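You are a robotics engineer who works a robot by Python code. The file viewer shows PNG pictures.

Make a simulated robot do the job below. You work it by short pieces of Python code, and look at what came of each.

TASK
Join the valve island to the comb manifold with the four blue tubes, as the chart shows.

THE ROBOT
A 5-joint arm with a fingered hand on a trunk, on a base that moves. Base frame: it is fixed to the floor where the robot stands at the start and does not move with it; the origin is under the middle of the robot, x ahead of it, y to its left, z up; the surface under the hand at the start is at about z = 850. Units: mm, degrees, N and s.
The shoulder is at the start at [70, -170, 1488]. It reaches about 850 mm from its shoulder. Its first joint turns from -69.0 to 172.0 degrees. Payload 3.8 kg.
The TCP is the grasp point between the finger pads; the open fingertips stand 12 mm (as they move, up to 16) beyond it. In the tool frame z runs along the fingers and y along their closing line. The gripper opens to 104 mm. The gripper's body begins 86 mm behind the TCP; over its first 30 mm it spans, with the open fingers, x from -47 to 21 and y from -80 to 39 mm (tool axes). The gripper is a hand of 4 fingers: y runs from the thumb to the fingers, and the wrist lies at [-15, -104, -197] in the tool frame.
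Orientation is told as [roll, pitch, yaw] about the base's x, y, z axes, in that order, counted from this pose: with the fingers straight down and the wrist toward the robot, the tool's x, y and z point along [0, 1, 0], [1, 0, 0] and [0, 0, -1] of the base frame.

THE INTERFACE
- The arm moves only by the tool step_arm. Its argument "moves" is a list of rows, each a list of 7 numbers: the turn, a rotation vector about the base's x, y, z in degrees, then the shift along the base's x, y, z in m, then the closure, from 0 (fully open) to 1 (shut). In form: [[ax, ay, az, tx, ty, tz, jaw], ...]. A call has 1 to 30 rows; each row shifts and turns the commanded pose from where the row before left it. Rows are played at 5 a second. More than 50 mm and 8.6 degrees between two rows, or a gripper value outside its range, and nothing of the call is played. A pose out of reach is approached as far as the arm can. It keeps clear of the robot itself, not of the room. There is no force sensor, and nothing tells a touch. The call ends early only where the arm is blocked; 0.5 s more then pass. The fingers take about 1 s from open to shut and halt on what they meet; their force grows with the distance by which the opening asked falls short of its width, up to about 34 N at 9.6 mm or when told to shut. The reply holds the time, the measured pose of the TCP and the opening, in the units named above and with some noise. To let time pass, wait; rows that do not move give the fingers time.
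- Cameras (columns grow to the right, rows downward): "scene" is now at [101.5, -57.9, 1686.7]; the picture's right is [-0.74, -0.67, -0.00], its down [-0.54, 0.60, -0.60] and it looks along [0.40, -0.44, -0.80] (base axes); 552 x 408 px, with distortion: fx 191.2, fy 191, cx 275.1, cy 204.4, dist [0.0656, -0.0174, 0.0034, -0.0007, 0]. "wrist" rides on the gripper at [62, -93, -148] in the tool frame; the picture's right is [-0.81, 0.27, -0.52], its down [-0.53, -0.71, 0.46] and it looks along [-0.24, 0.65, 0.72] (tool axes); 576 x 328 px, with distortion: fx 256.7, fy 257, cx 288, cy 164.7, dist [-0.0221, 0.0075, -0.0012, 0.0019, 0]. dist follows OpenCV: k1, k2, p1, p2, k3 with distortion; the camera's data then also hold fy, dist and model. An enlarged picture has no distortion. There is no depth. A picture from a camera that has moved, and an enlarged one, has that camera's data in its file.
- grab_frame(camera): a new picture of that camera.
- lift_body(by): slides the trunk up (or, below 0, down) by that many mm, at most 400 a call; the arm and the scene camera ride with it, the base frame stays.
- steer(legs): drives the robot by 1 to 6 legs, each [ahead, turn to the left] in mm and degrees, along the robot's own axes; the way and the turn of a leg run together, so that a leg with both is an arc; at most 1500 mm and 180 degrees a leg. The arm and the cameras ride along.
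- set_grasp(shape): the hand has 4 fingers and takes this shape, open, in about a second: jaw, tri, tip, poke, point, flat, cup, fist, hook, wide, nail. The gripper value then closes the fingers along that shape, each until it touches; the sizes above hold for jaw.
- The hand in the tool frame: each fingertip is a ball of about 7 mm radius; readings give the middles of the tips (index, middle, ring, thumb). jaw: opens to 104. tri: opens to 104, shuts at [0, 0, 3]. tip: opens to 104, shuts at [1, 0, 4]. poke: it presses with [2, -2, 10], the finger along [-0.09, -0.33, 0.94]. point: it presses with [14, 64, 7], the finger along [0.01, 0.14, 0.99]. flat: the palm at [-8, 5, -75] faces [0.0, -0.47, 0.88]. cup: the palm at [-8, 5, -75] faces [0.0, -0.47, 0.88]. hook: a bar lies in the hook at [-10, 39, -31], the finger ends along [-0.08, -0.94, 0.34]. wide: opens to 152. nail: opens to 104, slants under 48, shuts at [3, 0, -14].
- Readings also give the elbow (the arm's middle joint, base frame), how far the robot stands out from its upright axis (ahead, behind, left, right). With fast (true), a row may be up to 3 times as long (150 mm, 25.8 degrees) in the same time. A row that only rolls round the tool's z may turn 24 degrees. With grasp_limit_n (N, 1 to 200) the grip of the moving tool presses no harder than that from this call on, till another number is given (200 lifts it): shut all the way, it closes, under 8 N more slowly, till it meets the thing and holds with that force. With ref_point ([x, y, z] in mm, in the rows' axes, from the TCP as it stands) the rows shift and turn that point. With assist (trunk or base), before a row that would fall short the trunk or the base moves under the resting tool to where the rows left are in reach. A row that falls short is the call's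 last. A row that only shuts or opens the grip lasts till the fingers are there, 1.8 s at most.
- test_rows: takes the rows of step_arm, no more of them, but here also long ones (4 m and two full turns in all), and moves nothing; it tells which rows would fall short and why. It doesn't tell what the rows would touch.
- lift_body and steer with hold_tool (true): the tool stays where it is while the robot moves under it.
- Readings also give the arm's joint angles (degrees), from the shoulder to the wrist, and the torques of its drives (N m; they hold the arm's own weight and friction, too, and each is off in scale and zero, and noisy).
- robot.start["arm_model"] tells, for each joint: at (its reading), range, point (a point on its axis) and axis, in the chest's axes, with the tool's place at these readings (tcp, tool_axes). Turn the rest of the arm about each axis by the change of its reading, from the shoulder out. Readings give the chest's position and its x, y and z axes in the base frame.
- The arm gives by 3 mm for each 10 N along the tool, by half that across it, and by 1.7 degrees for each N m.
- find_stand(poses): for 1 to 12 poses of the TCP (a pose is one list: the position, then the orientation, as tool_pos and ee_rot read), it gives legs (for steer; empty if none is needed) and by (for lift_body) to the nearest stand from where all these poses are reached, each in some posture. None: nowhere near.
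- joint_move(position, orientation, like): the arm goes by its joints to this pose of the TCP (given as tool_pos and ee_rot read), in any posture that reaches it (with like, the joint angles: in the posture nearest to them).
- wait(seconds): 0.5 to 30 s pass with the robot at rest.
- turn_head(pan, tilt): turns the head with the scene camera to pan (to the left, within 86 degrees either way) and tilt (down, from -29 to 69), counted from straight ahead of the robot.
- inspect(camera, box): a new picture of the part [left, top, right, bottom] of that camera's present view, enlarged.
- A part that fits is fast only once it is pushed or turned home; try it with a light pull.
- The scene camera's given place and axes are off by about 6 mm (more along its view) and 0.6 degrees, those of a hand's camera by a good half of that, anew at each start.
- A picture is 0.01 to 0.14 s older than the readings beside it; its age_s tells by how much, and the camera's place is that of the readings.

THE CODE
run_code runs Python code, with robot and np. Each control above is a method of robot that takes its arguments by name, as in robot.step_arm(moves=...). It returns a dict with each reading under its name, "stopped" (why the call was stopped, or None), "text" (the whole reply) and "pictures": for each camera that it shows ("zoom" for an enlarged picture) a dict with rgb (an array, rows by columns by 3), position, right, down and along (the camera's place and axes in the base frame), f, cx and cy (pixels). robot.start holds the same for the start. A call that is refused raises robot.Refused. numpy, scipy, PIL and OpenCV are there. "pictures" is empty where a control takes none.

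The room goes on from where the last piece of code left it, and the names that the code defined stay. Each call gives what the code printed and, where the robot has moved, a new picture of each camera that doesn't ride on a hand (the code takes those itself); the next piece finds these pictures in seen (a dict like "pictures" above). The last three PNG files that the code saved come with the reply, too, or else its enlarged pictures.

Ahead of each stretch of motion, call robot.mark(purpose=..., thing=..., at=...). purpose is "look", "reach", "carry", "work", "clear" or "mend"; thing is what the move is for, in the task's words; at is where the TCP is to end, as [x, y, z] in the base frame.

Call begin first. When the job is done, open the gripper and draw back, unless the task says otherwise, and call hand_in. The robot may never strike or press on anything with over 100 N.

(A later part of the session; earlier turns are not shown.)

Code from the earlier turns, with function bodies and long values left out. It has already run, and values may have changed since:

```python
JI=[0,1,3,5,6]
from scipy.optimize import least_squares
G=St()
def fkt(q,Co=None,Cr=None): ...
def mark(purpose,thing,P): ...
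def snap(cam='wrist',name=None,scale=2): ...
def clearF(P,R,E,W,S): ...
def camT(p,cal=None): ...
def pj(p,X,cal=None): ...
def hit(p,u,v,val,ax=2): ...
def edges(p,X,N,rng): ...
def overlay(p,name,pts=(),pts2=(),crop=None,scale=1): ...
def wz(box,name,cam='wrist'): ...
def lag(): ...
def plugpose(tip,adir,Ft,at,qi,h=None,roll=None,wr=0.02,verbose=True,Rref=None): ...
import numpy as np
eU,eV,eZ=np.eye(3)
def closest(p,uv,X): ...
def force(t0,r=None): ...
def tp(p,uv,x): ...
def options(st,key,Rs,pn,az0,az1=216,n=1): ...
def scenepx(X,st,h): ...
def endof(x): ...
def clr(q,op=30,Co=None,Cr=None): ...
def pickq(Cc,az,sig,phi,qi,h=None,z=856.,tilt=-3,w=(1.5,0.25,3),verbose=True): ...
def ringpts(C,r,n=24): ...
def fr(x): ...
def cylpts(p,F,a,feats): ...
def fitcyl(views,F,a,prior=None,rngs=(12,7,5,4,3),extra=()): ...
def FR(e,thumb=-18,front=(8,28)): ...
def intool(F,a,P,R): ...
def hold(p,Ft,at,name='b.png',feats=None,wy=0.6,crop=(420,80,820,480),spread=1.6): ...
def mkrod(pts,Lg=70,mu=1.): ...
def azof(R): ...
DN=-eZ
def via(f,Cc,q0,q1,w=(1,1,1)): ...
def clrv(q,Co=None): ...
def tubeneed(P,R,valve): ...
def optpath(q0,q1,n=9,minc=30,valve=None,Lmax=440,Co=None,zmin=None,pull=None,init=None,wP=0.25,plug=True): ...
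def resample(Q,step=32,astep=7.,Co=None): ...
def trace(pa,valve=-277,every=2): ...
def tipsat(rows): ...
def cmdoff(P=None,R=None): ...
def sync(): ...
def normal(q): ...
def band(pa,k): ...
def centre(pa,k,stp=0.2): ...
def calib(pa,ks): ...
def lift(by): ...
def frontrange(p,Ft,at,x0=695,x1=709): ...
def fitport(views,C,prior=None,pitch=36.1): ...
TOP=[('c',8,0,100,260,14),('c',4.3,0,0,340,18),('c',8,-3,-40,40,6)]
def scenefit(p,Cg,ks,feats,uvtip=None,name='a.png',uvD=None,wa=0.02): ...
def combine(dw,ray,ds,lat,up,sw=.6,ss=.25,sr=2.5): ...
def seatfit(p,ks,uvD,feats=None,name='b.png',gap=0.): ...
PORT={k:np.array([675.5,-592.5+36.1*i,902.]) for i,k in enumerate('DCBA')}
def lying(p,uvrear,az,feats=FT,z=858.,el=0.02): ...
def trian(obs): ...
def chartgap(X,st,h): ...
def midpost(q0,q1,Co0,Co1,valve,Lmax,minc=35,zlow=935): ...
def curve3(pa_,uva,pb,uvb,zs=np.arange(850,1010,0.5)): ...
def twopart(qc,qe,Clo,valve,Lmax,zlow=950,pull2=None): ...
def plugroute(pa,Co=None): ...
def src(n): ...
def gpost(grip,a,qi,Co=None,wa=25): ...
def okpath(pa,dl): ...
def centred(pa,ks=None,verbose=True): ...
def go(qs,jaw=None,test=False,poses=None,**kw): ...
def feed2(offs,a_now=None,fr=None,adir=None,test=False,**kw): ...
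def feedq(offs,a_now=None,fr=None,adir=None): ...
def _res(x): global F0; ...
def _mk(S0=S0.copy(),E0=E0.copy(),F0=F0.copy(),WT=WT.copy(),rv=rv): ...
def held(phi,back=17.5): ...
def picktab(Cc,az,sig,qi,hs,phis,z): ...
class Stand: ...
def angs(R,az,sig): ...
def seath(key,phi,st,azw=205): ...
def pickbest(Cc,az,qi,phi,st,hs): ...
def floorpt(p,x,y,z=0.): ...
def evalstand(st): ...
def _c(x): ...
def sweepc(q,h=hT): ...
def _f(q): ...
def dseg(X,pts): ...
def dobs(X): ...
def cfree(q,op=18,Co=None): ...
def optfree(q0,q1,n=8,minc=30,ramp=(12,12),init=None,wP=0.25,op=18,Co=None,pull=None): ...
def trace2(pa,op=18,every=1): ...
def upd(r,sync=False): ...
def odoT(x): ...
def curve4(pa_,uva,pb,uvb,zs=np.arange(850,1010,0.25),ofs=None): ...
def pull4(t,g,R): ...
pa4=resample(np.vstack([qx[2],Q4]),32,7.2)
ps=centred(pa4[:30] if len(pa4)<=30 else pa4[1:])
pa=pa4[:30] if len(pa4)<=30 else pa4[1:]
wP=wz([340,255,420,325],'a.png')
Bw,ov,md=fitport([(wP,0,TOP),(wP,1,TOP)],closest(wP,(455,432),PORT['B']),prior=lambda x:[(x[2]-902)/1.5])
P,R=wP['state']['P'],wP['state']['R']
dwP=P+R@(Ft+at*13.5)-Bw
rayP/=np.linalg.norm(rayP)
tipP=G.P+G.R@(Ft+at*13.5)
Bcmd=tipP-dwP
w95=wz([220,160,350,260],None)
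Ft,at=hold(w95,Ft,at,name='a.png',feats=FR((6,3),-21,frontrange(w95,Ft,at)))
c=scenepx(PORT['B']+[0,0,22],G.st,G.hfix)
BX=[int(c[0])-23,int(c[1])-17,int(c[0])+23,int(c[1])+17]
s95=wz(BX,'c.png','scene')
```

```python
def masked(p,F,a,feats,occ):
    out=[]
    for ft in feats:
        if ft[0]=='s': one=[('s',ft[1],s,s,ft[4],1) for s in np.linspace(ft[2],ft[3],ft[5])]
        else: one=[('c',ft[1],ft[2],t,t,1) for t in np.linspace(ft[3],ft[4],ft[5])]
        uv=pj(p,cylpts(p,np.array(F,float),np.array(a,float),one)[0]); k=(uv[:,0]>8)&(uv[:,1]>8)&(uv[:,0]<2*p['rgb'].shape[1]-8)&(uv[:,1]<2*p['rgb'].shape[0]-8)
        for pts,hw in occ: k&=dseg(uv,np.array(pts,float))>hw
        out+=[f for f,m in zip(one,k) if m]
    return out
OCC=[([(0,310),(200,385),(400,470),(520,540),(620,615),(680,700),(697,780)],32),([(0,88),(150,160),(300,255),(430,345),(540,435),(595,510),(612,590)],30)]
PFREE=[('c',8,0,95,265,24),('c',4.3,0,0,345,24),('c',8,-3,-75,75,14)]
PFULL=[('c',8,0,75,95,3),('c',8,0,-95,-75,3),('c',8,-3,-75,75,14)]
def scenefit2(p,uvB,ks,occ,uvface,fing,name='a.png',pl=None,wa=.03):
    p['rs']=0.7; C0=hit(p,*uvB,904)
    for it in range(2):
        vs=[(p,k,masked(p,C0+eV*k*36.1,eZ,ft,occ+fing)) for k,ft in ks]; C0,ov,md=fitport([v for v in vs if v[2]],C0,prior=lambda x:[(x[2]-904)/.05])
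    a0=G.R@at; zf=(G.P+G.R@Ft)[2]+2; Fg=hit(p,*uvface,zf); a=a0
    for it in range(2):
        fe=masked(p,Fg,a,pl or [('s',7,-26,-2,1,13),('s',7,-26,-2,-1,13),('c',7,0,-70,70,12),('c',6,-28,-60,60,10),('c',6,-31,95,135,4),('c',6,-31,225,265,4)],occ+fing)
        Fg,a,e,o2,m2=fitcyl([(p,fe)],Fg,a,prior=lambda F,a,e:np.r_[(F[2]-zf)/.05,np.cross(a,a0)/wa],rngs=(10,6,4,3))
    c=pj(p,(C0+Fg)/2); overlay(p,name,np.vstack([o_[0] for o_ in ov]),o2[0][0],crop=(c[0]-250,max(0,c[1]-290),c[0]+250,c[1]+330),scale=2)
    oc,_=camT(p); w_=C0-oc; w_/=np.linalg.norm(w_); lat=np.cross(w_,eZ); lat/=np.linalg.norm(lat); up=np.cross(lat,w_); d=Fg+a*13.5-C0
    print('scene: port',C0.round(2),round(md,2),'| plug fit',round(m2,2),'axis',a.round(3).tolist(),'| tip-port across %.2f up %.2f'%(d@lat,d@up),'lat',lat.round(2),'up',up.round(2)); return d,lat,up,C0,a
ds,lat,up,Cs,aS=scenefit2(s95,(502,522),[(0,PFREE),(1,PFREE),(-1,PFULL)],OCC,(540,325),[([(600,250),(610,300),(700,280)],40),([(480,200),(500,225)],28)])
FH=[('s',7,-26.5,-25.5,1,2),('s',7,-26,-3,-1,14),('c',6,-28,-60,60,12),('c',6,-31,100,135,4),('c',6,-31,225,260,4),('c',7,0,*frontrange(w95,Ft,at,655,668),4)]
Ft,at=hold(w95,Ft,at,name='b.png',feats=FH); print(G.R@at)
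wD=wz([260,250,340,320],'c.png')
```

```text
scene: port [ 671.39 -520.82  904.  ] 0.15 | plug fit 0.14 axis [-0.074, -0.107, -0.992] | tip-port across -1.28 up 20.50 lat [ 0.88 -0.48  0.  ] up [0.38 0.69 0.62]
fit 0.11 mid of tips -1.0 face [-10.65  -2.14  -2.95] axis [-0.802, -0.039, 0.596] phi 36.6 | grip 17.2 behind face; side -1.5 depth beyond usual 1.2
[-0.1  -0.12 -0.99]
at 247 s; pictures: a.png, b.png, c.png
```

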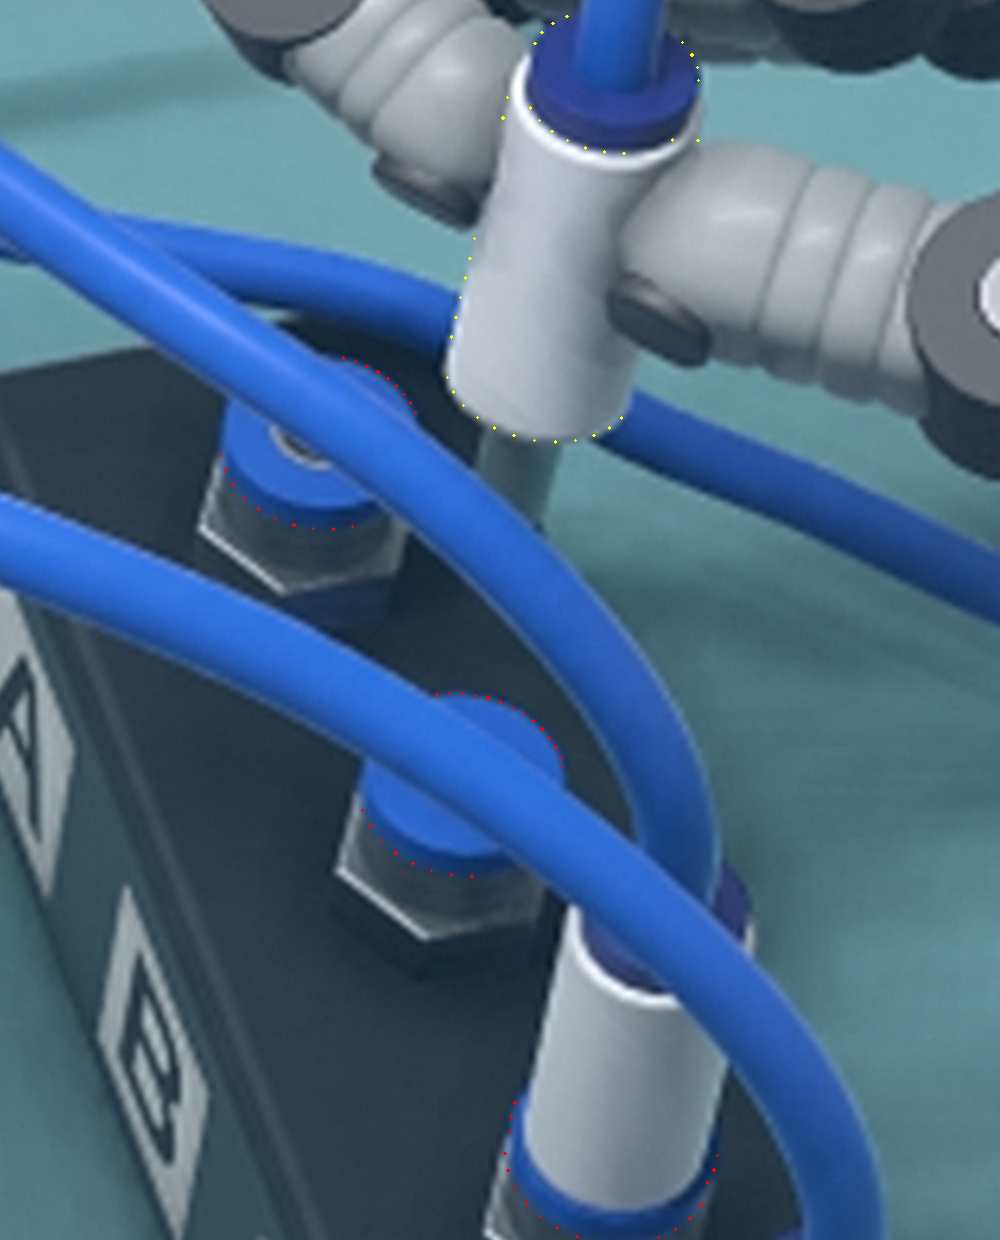

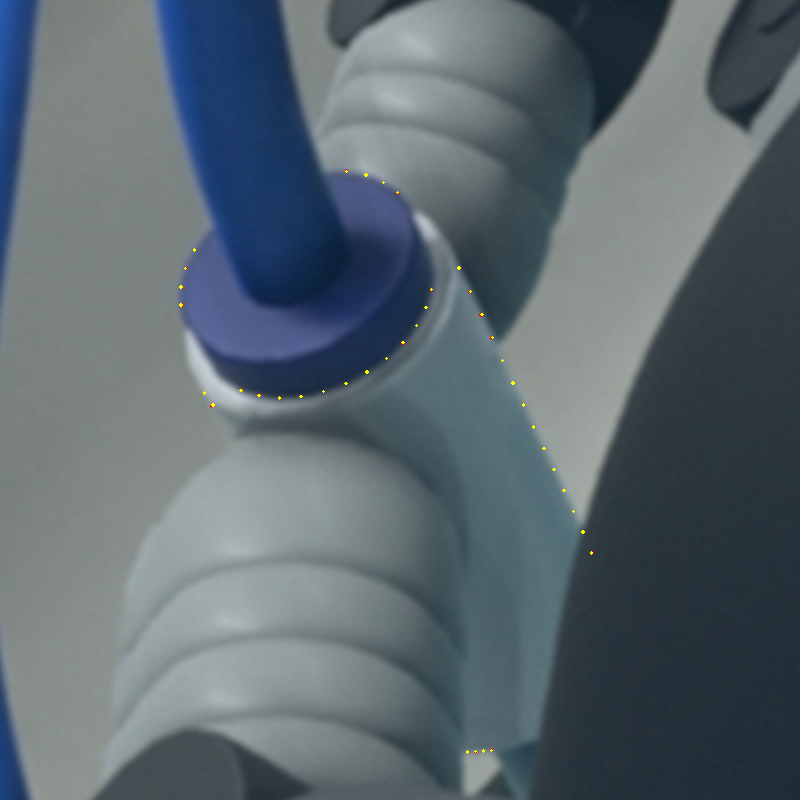

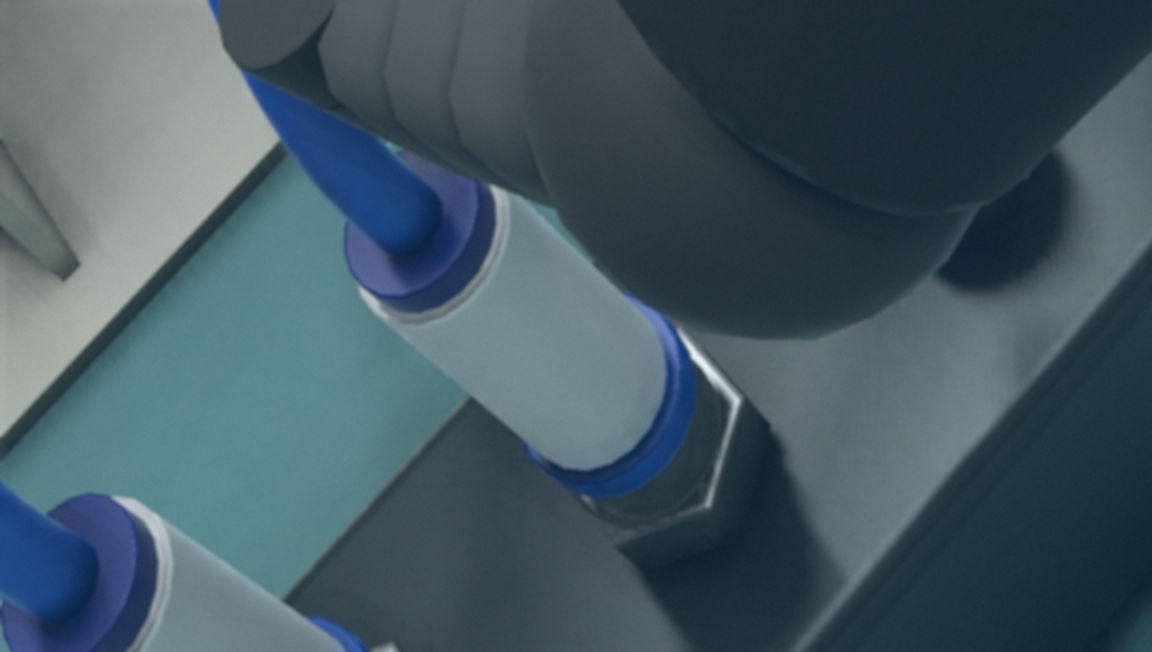

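```python
def wristref(wD,guess,feats,name='b.png',uv=None):
    P,R=wD['state']['P'],wD['state']['R']; tip=P+R@(Ft+at*13.5)
    Fs=np.array(guess,float) if uv is None else closest(wD,uv,guess); oc,_=camT(wD); ray=(Fs-oc)/np.linalg.norm(Fs-oc); best=None
    for dx in (-14,0,14):
        for dy in (-14,0,14):
            F,a,e,ov,md=fitcyl([(wD,feats)],closest(wD,pj(wD,Fs)+[dx,dy],Fs),DN,prior=lambda F,a,e:np.r_[((F-Fs)@ray)/3,np.cross(a,DN)/.01],rngs=(10,6,4,3))
            sc=np.mean(np.log(edges(wD,*cylpts(wD,F,a,feats),1.5)[2]))-md
            if best is None or sc>best[0]: best=(sc,F,a,ov,md)
    sc,F,a,ov,md=best; c=pj(wD,F+[0,0,15]); overlay(wD,name,*ov[0],crop=(c[0]-280,c[1]-260,c[0]+280,c[1]+260),scale=2)
    dw=tip-(F+[0,36.1,0]); print('neighbour',F.round(2),a.round(3),round(md,2),'dw',dw.round(2),'axis',(R@at).round(3)); return dw,ray
FC=[('s',7,-25,-2,1,10),('s',7,-24,-4,-1,8),('c',7,0,-70,70,12),('c',6,-28,-50,70,10),('c',6,-31,-50,70,10),('c',6,-31,90,130,4)]
dw,rayD=wristref(wD,PORT['C']+[-1,0,0],FC,uv=(600,390))
d=combine(dw,rayD,ds,lat,up); print('by commanded pose',G.P+G.R@(Ft+at*13.5)-(Bcmd+[-1.65,-1.54,2.22]))
a_now=(G.R@at+aS)/2
qs=feedq([-d*[.3,.3,0]+[0,0,-5],-d*[.7,.7,0]+[0,0,-14],-d*[.95,.95,0]+[0,0,-24],-d*[1,1,0]+[0,0,-d[2]+7],-d+[0,0,3.5],-d+[0,0,-13.5],-d+[0,0,-20]],a_now=a_now,fr=[.25,.6,.9,1])
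for q in qs:
    P,R,E,W,S=fkt(q); dd=clearF(P,R,E,W,S); print(q.round(1),round(azof(R)),[(i,int(dd[i].argmin()),int(dd[i].min())) for i in range(len(dd)) if dd[i].min()<20])
```

```text
neighbour [ 676.97 -555.22  903.9 ] [ 0.02  0.01 -1.  ] 0.15 dw [-4.77 -4.82 39.39] axis [-0.09 -0.12 -0.99]
offset [-3.92 -4.53 40.79] residuals [ 0.2 -0.2 -0.7  0.1 -0.1]
by commanded pose [-3.27 -4.64 42.08]
[-44.4  80.1  65.3  71.6 120.5] 217 [(20, 7, 18)]
[-45.1  80.2  66.   69.2 117.8] 216 [(20, 7, 16)]
[-45.7  79.8  66.9  66.6 115.5] 215 [(20, 7, 16)]
[-45.6  78.5  67.5  64.2 114.8] 213 [(20, 7, 12)]
[-45.4  77.9  67.7  63.3 114.8] 212 [(20, 7, 11)]
[-44.6  74.7  68.4  59.3 114.9] 208 [(20, 7, 7), (21, 7, 15), (26, 7, 15)]
[-44.2  73.4  68.6  57.8 114.9] 206 [(20, 7, 6), (21, 7, 8), (25, 7, 18), (26, 7, 14)]
at 247 s; pictures: b.png
```

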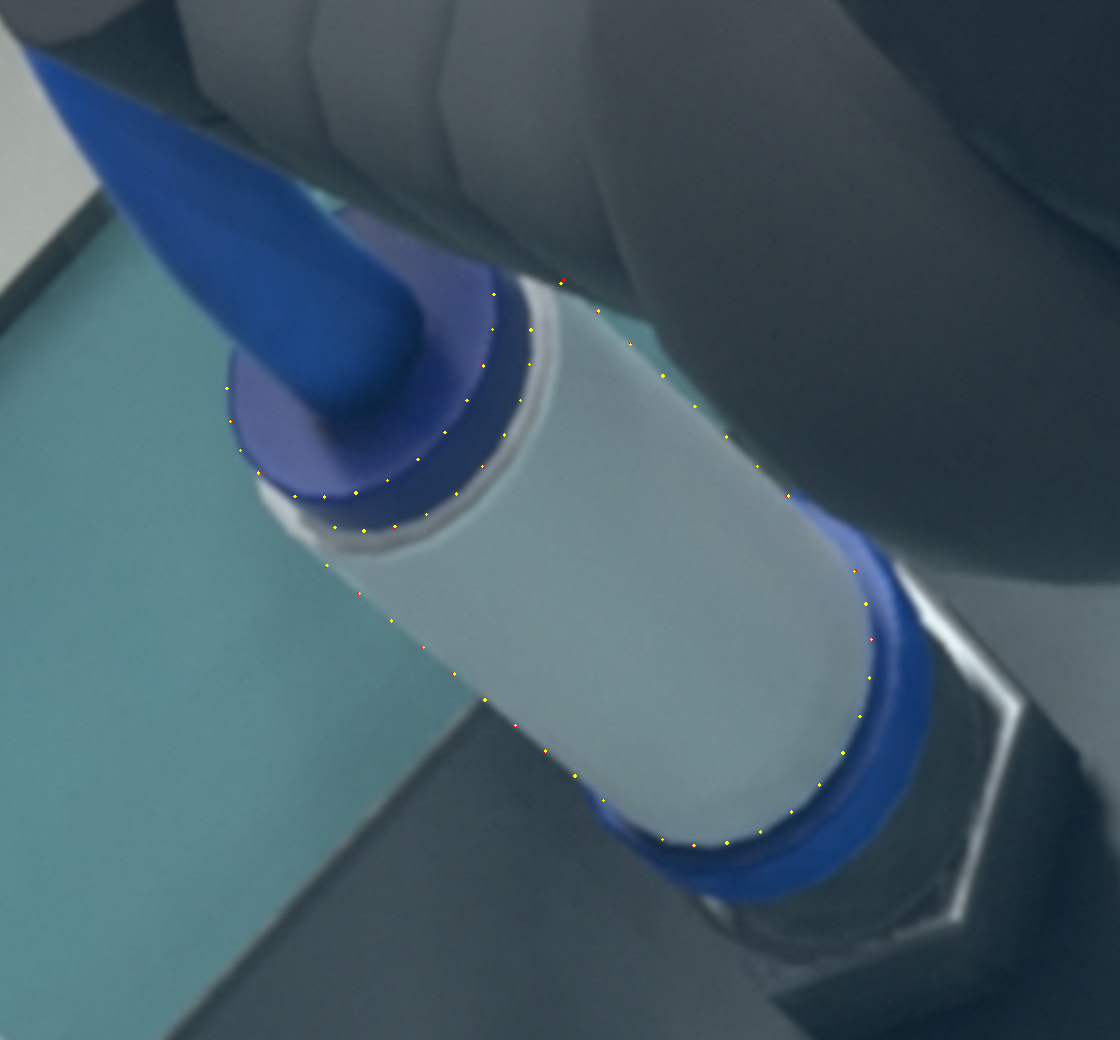

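```python
offs_=[-d*[.3,.3,0]+[0,0,-5],-d*[.7,.7,0]+[0,0,-14],-d*[.95,.95,0]+[0,0,-24],-d+[0,0,8],-d+[0,0,4]]
mark('carry','free end of the tube from valve 4',G.P+offs_[-1])
r=feed2(offs_,a_now=a_now,fr=[.25,.6,.9,1],grasp_limit_n=12)
w96=wz([220,160,350,260],None)
FH=[('s',7,-26.5,-25.5,1,2),('s',7,-26,-5,-1,14),('c',6,-28,-60,60,12),('c',6,-31,100,135,4),('c',6,-31,225,260,4),('c',7,0,*frontrange(w96,Ft,at,655,668),4)]
Ft,at=hold(w96,Ft,at,name='b.png',feats=FH); print(G.R@at)
s96=wz([287,185,333,219],'a.png','scene'); wD=wz([240,230,330,295],'c.png'); lag(); T0=np.array(G.r['joint torques'])[JI]
```

```text
t 247.9 stopped None | TCP [ 666.5 -523.1  925.9] cmd [ 666.9 -524.4  927.4] rot err [ 0.29  0.12 -0.05] | open 6.5 
 q [-45.1  77.8  67.2  63.3 114.4] tq [ 1.77 13.9  -0.59  0.37 -0.07] stand [  458.1 -1043.5   124.7] h 1295.0 
 tips [[6.1, 8.8, -14.0], [-9.3, -1.9, -59.2], [-25.8, -3.5, -65.2], [5.9, -14.1, -14.9]]
fit 0.2 mid of tips -2.0 face [-10.37  -2.5   -3.35] axis [-0.799, -0.039, 0.6] phi 36.9 | grip 16.7 behind face; side -1.8 depth beyond usual 0.9
[-0.02 -0.01 -1.  ]
actual-cmd [ 0.53  2.23 -0.48] tip heights [940.5 939.8]
at 248 s; pictures: scene, b.png, a.png, c.png
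```

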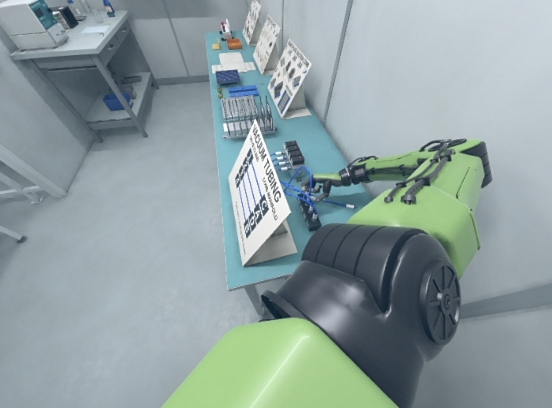

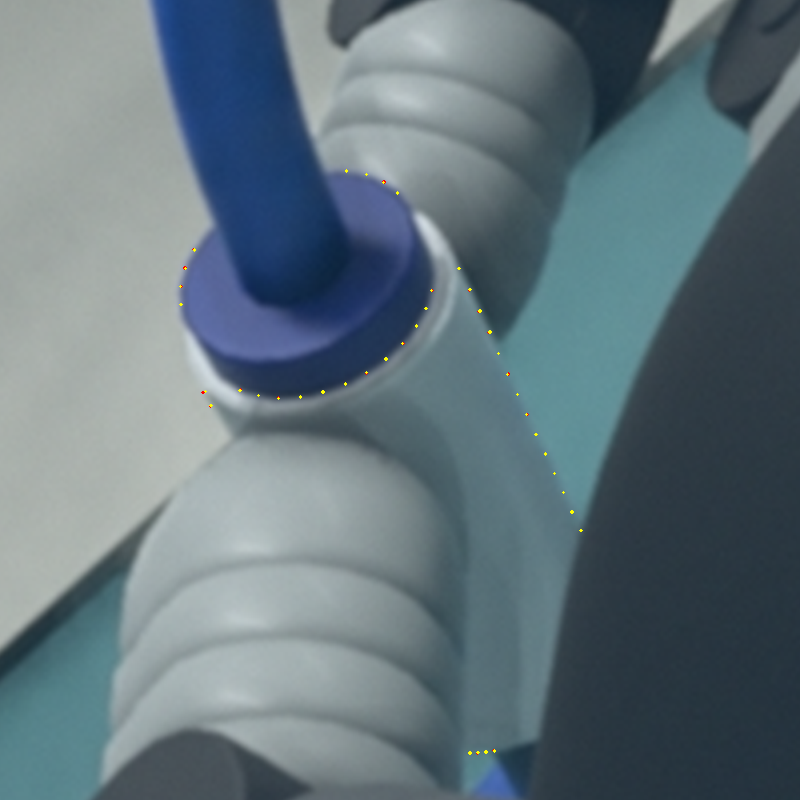

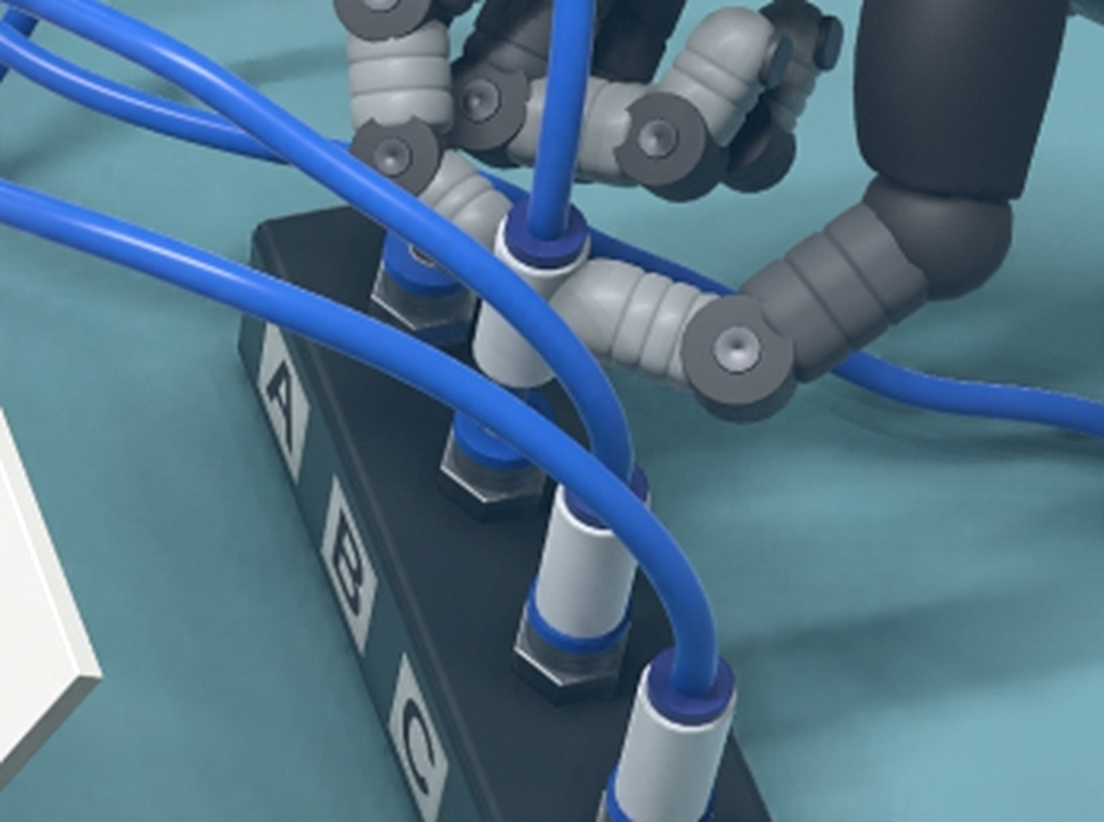

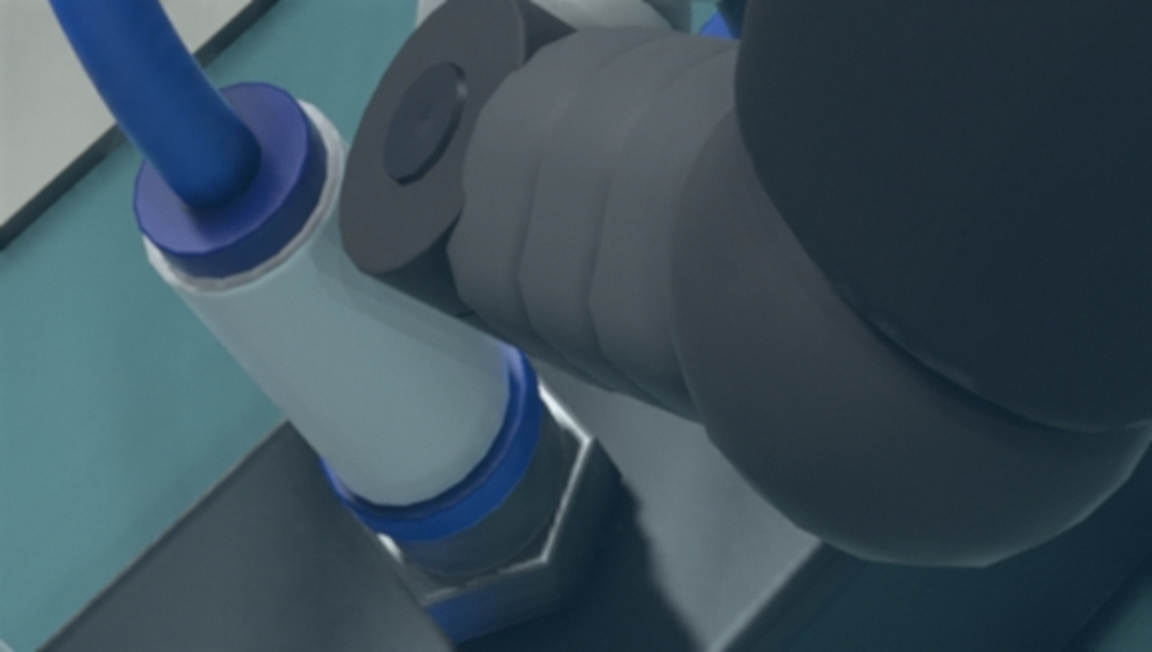

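```python
OCC=[([(0,200),(200,275),(400,355),(520,430),(620,505),(680,590),(697,670)],30),([(0,-20),(150,52),(300,150),(430,235),(540,325),(595,405),(612,480)],29)]
ds,lat,up,Cs,aS=scenefit2(s96,(504,415),[(0,[('c',8,-3,-75,75,14),('c',8,0,95,135,6)]),(1,[('c',8,-3,-75,75,14)]),(-1,PFULL)],OCC,(516,353),[([(580,300),(620,310),(700,330)],38),([(450,185),(480,210)],28)])
FC=[('s',7,-25,-2,1,10),('s',7,-26.5,-24,-1,2),('c',7,0,-70,70,12),('c',6,-28,-60,70,10),('c',6,-31,-60,70,10),('c',6,-31,90,130,4),('c',6,-31,235,270,4)]
dw,rayD=wristref(wD,PORT['C']+[0.5,1,0],FC,uv=(420,415))
d=combine(dw,rayD,ds,lat,up)
```

```text
scene: port [ 671.42 -520.7   904.  ] 0.13 | plug fit 0.1 axis [0.0, 0.003, -1.0] | tip-port across -0.42 up 2.24 lat [ 0.88 -0.48  0.  ] up [0.38 0.69 0.62]
neighbour [ 675.61 -555.13  902.37] [ 0.02  0.01 -1.  ] 0.2 dw [ 0.2  -0.09  4.53] axis [-0.01 -0.   -1.  ]
offset [-0.43  0.02  3.87] residuals [ 0.1 -0.2  0.4  0.1 -0. ]
at 248 s; pictures: a.png, b.png
```

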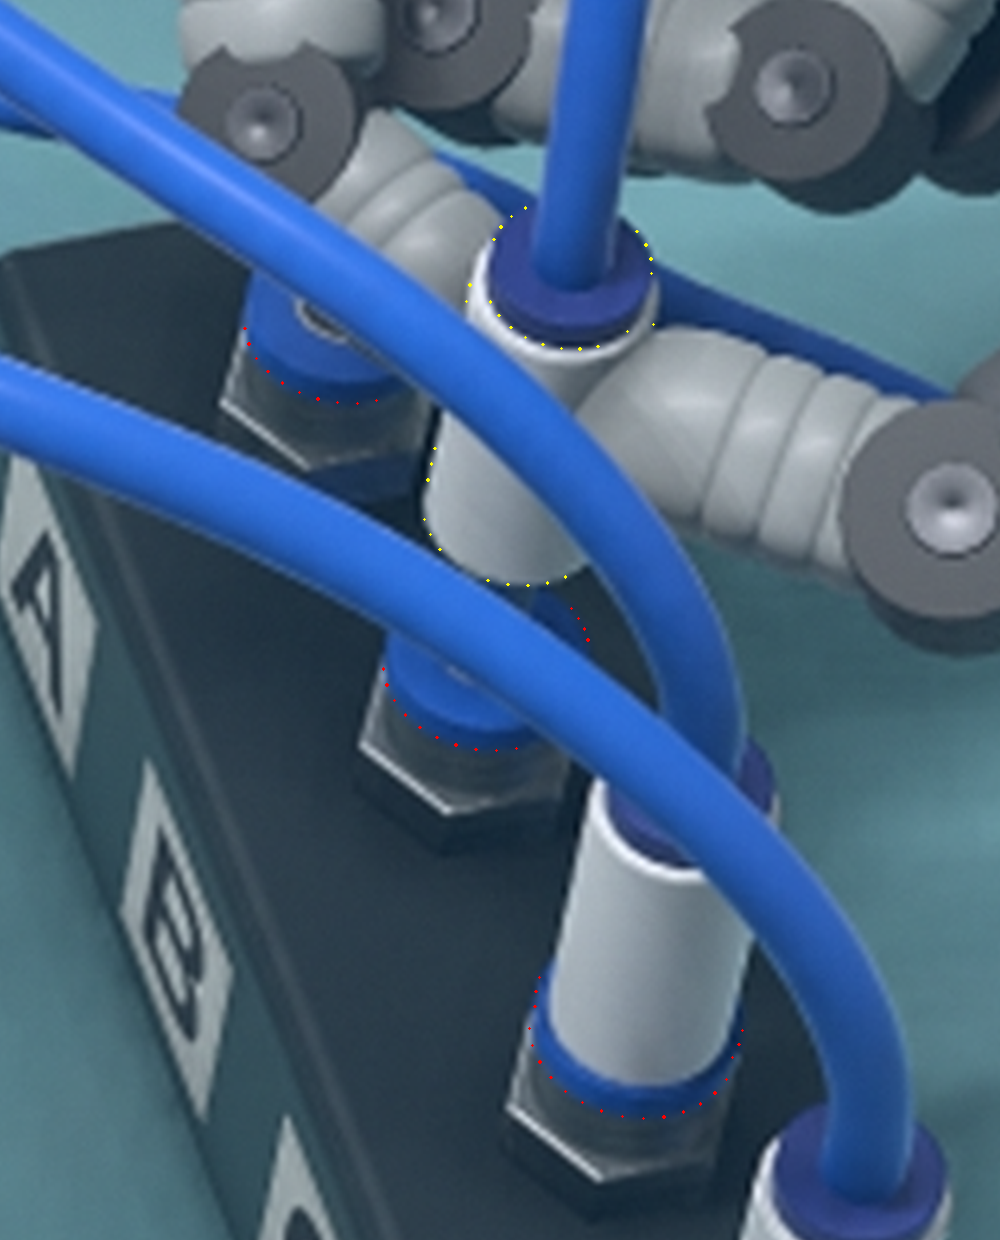

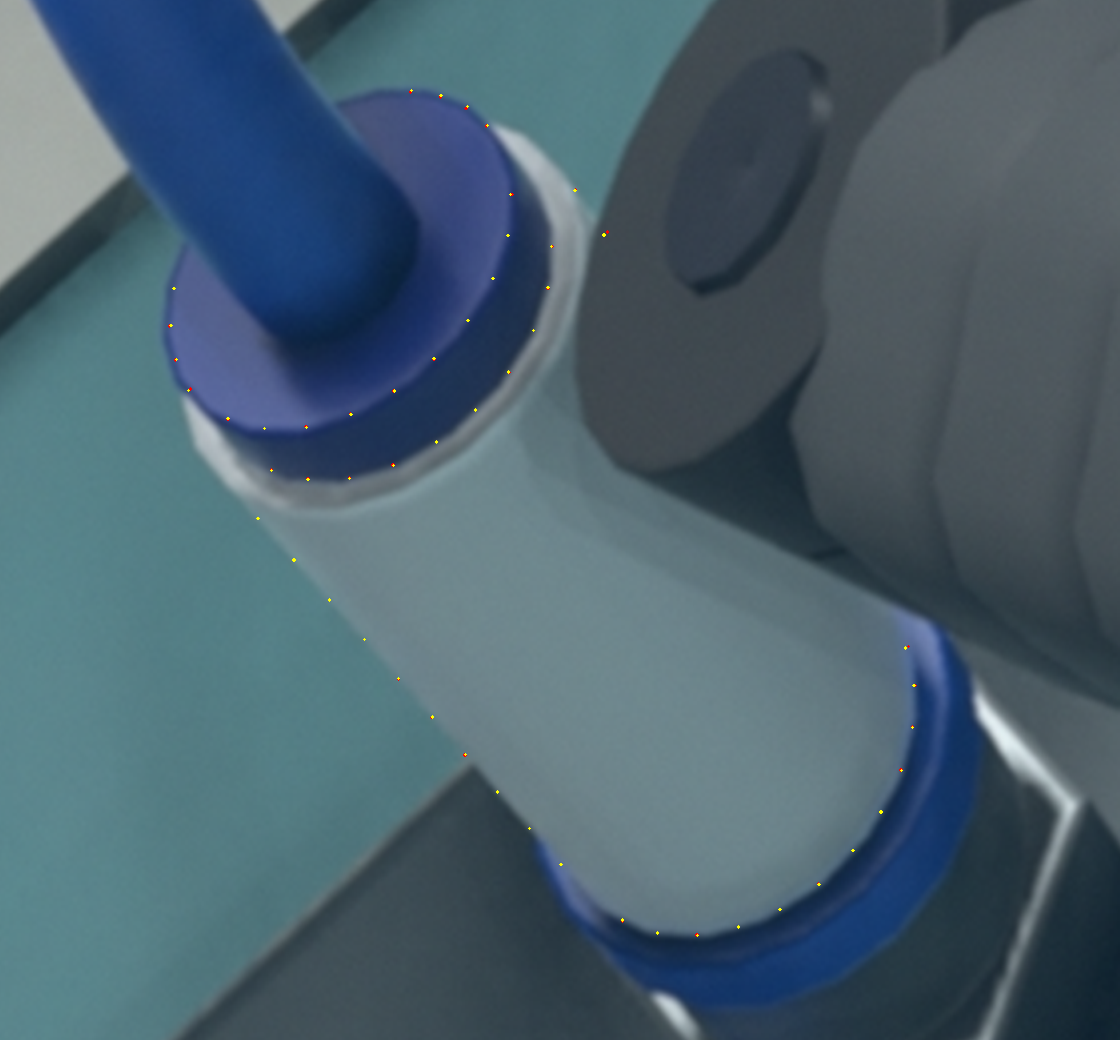

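```python
mark('work','push the coupling of tube 4 into port B',G.P+[0,0,-24])
r=feed2([(0.35,0,-2),(0.4,0,-5),(0.4,0,-7.5)],grasp_limit_n=12)
force(T0); lag()
w=wz([220,160,350,260],None); Ft2,at2=hold(w,Ft,at,name=None,feats=FH[:-1])
s97=wz([287,185,333,219],'a.png','scene')
ds,lat,up,Cs,aS=scenefit2(s97,(504,415),[(0,[('c',8,-3,-75,75,14)]),(1,[('c',8,-3,-75,75,14)]),(-1,PFULL)],OCC,(510,385),[([(580,335),(620,345),(700,365)],38),([(450,215),(480,245)],28)],name='b.png')
```

```text
t 249.3 stopped None | TCP [ 667.4 -523.4  919. ] cmd [ 667.2 -524.1  919.9] rot err [ 0.24 -0.4  -0.03] | open 6.7 
 q [-45.   76.6  67.6  61.3 114.7] tq [ 0.72 14.26 -0.82  0.07 -0.04] stand [  457.7 -1044.    124.7] h 1295.0 
 tips [[6.1, 8.8, -14.0], [-9.3, -1.9, -59.2], [-25.8, -3.5, -65.2], [6.0, -12.3, -15.2]]
hand pushes with [1.4 1.  0.2] N; rest [-1.1   0.16  0.42 -0.07  0.04]
actual-cmd [-0.88  1.45 -2.12] tip heights [931.3 931.1]
fit 0.17 mid of tips -1.2 face [-10.44  -1.79  -2.78] axis [-0.792, -0.033, 0.61] phi 37.6 | grip 17.1 behind face; side -1.2 depth beyond usual 1.1
scene: port [ 671.49 -520.72  904.  ] 0.14 | plug fit 0.05 axis [-0.011, -0.015, -1.0] | tip-port across -0.14 up -2.25 lat [ 0.88 -0.48  0.  ] up [0.38 0.69 0.62]
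at 249 s; pictures: scene, a.png, b.png
```

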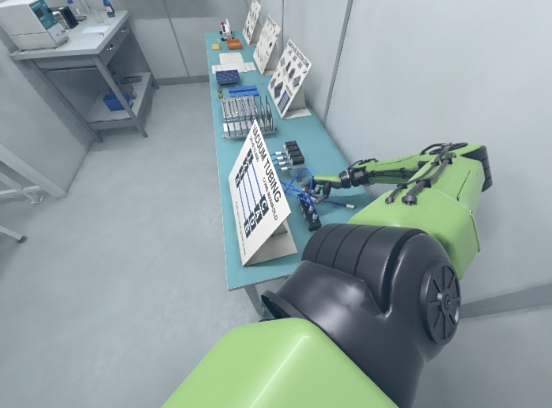

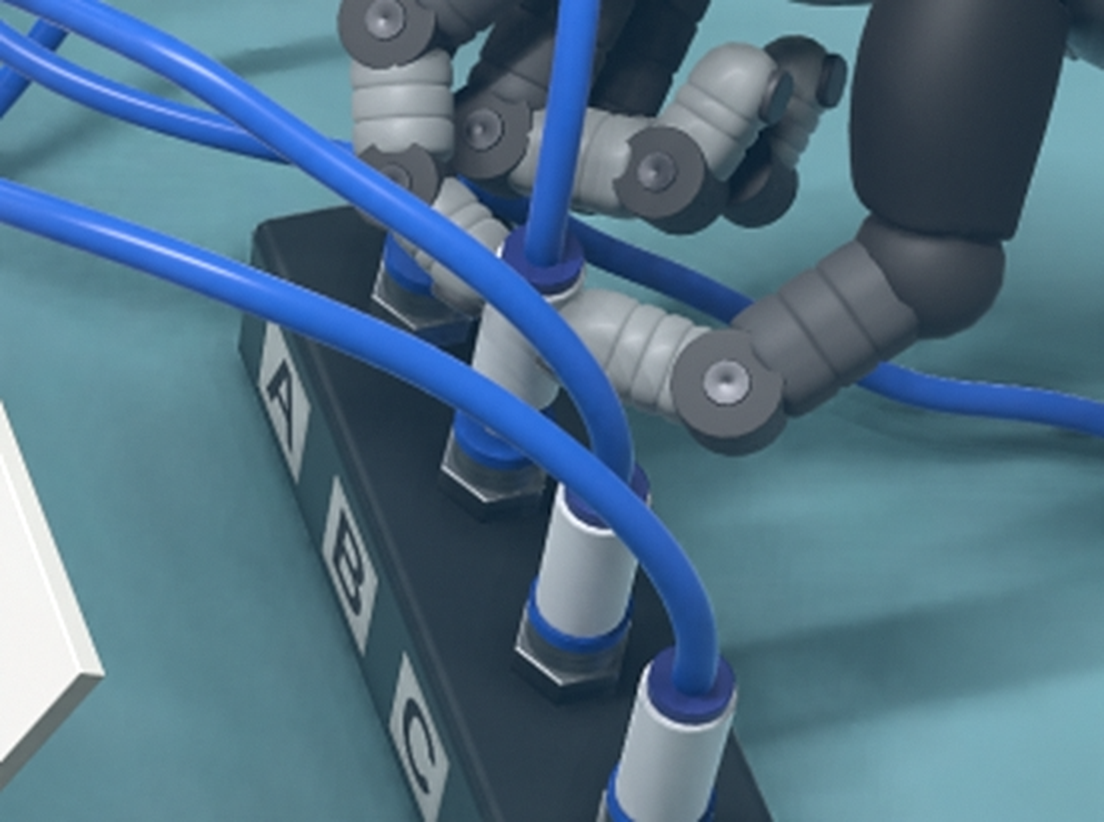

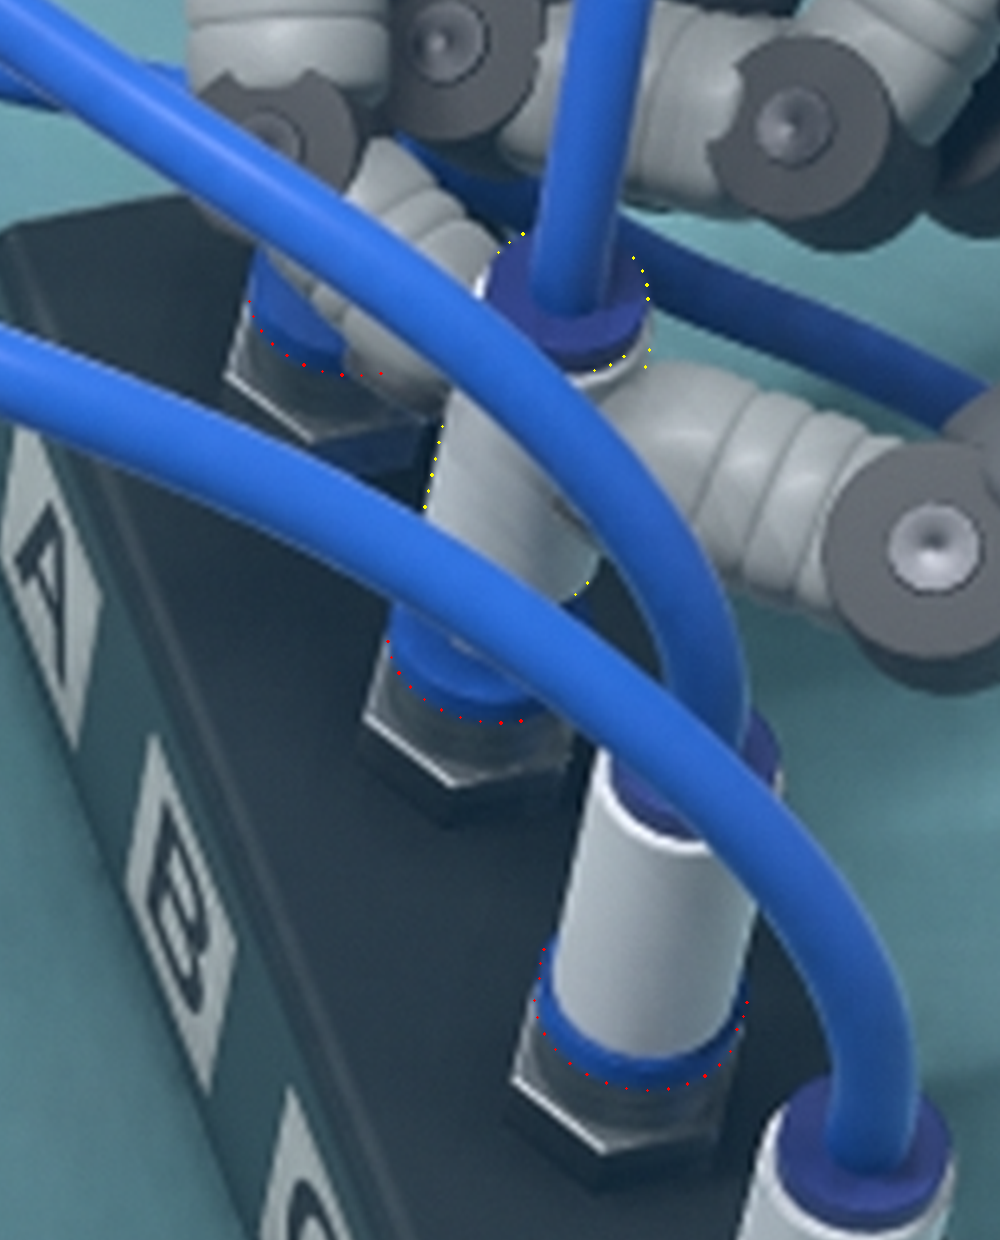

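```python
mark('work','push the coupling of tube 4 home in port B',G.P+[0,0,-16.5])
r=feed2([(0,0,-z) for z in (3,6,9,12,14.5,16.5)],grasp_limit_n=20)
force(T0); lag()
w=wz([220,160,350,260],'c.png')
s98=wz([287,185,333,219],'a.png','scene')
```

```text
t 251.1 stopped None | TCP [ 665.1 -523.3  907.1] cmd [ 667.  -523.4  903.4] rot err [0.45 0.16 0.24] | open 7.5 
 q [-43.7  73.5  68.   58.1 114.8] tq [-4.38  9.38 -3.47 -1.59 -0.42] stand [  454.1 -1044.8   124.7] h 1295.0 
 tips [[3.6, 9.6, -14.2], [-9.3, -1.9, -59.2], [-25.8, -3.5, -65.2], [7.0, -13.3, -16.3]]
hand pushes with [  7.1  -1.8 -11.6] N; rest [-1.31 -1.28  0.44 -0.14  0.09]
actual-cmd [-1.51  1.92  4.48] tip heights [919.6 922.4]
at 251 s; pictures: scene, c.png, a.png
```

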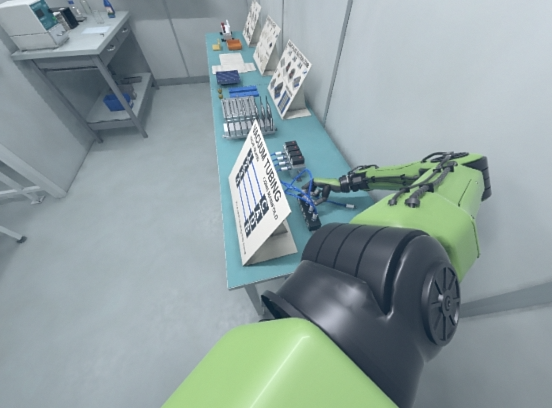

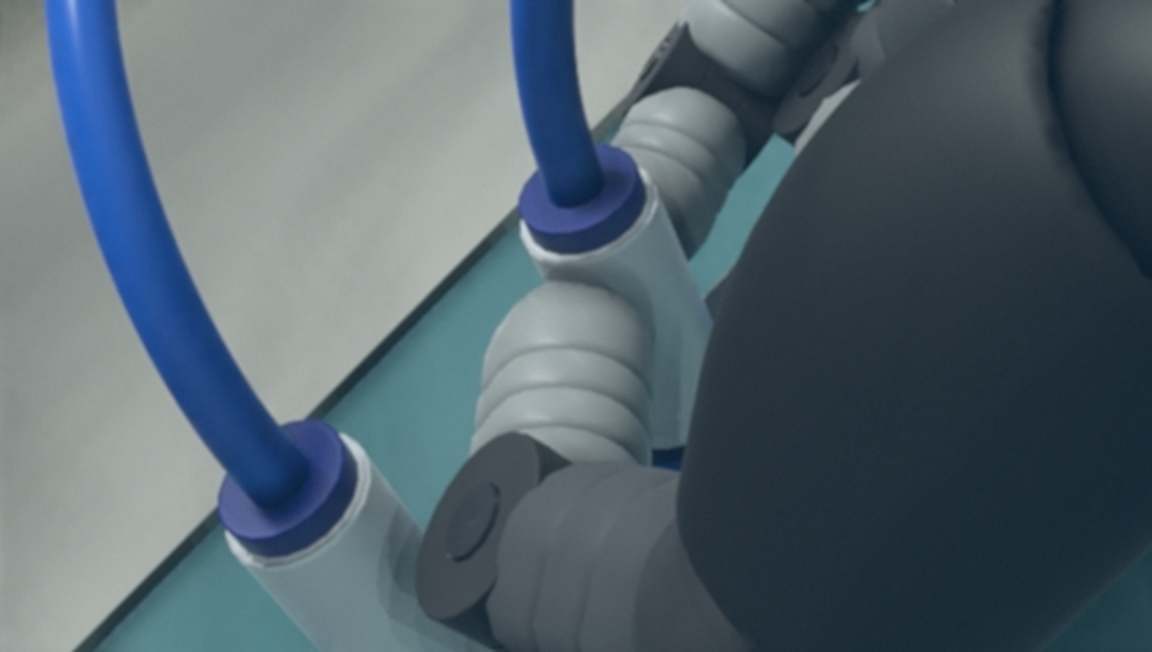

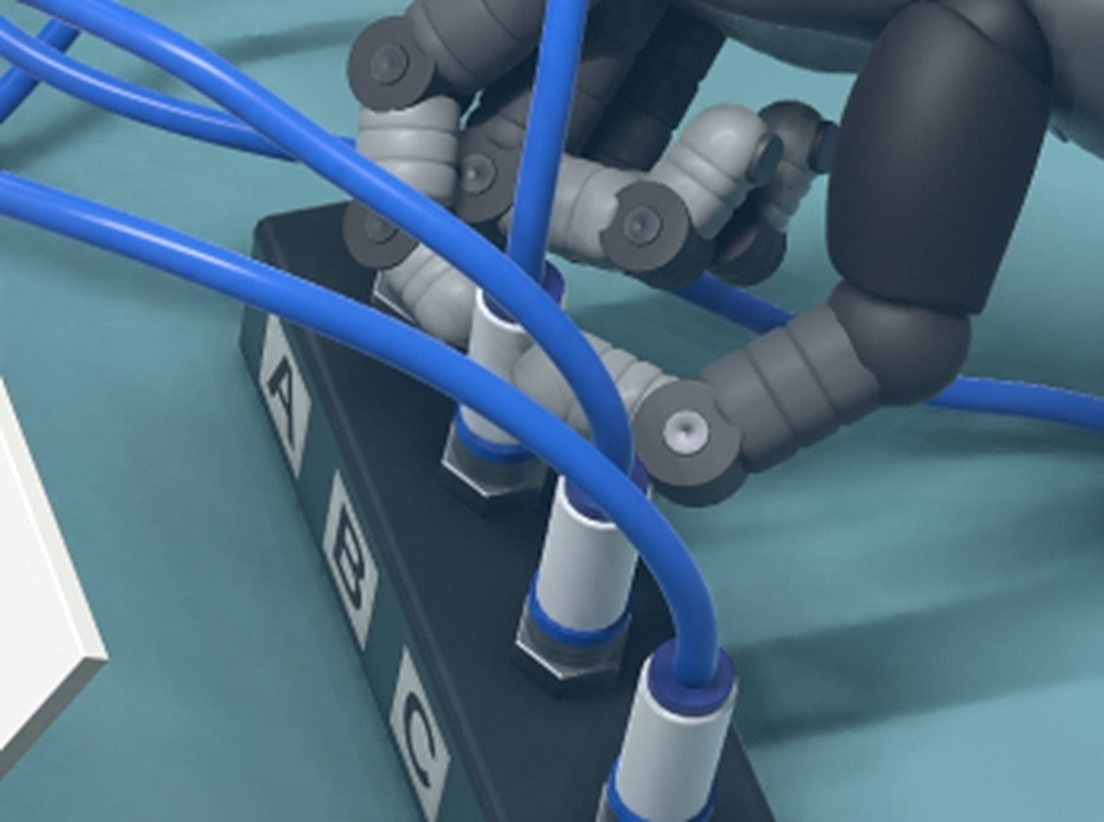

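```python
def pairgap(w,uvN,uvH,Cn,name='b.png',fN=None,fH=None):
    """height of the held plug over that of its seated neighbour, 36.1 mm along the row"""
    REAR=[('c',6,-28,-60,60,12),('c',6,-31,-60,70,10),('c',6,-31,95,135,4),('c',6,-31,230,265,4)]
    fN=fN or REAR+[('s',7,-25,-16,1,6),('s',7,-26,-22,-1,3)]; fH=fH or REAR+[('s',7,-25,-8,-1,10)]
    Fn=closest(w,uvN,Cn+[0,0,31])+DN*31; Fh=closest(w,uvH,Cn+[0,36.1,31])+DN*31
    x=np.r_[Fn,Fh-Fn-[0,36.1,0],0,0,0,0]
    def un(x): return x[:3],x[:3]+[0,36.1,0]+x[3:6],np.r_[x[6:8],-1],np.r_[x[8:10],-1]
    for it,rng in enumerate((10,6,4,3,3)):
        A_,B_,a1,a2=un(x); En=edges(w,*cylpts(w,A_,a1,fN),rng); Eh=edges(w,*cylpts(w,B_,a2,fH),rng)
        def f(x):
            A_,B_,a1,a2=un(x)
            return np.r_[((pj(w,cylpts(w,A_,a1,fN)[0])-En[0])*En[1]).sum(1)/1.5,((pj(w,cylpts(w,B_,a2,fH)[0])-Eh[0])*Eh[1]).sum(1)/1.5,x[3:5]/.15,x[6:]/.015,(x[:3]-Cn)/4]
        s=least_squares(f,x,loss='soft_l1',x_scale=np.r_[np.ones(6),np.full(4,.03)]); x=s.x
    A_,B_,a1,a2=un(x); overlay(w,name,np.vstack([pj(w,cylpts(w,A_,a1,fN)[0]),pj(w,cylpts(w,B_,a2,fH)[0])]),np.vstack([En[0],Eh[0]]),crop=(150,90,800,652),scale=2)
    print('held minus neighbour',x[3:6].round(2),'axes',x[6:].round(3),'fit',np.median(np.abs(s.fun)).round(2))
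pairgap(w,(285,478),(582,190),PORT['C'],name='a.png')
mark('work','light pull on the coupling in port B',G.P+[0,0,9.5])
r=feed2([(0,0,z) for z in (3,6,8.5,10)],grasp_limit_n=20)
force(T0); lag()
w=wz([220,160,350,260],'b.png'); s99=wz([287,185,333,219],'c.png','scene')
```

```text
held minus neighbour [0.02 0.08 0.04] axes [ 0.01  0.02  0.01 -0.04] fit 0.18
t 252.2 stopped None | TCP [ 666.7 -523.2  910.5] cmd [ 667.1 -523.8  913.4] rot err [ 0.01  0.16 -0.55] | open 5.4 
 q [-44.4  74.8  67.9  59.6 114.7] tq [ 3.34 17.03 -0.53  0.68  0.09] stand [  457.1 -1043.3   124.7] h 1295.0 
 tips [[3.8, 9.6, -13.5], [-9.3, -1.9, -59.2], [-25.8, -3.5, -65.2], [5.1, -11.9, -14.7]]
hand pushes with [1.  2.8 5.9] N; rest [-0.46  1.21  0.38  0.01 -0.02]
actual-cmd [-0.76  1.76 -2.02] tip heights [922.8 923.6]
at 252 s; pictures: scene, a.png, b.png, c.png
```

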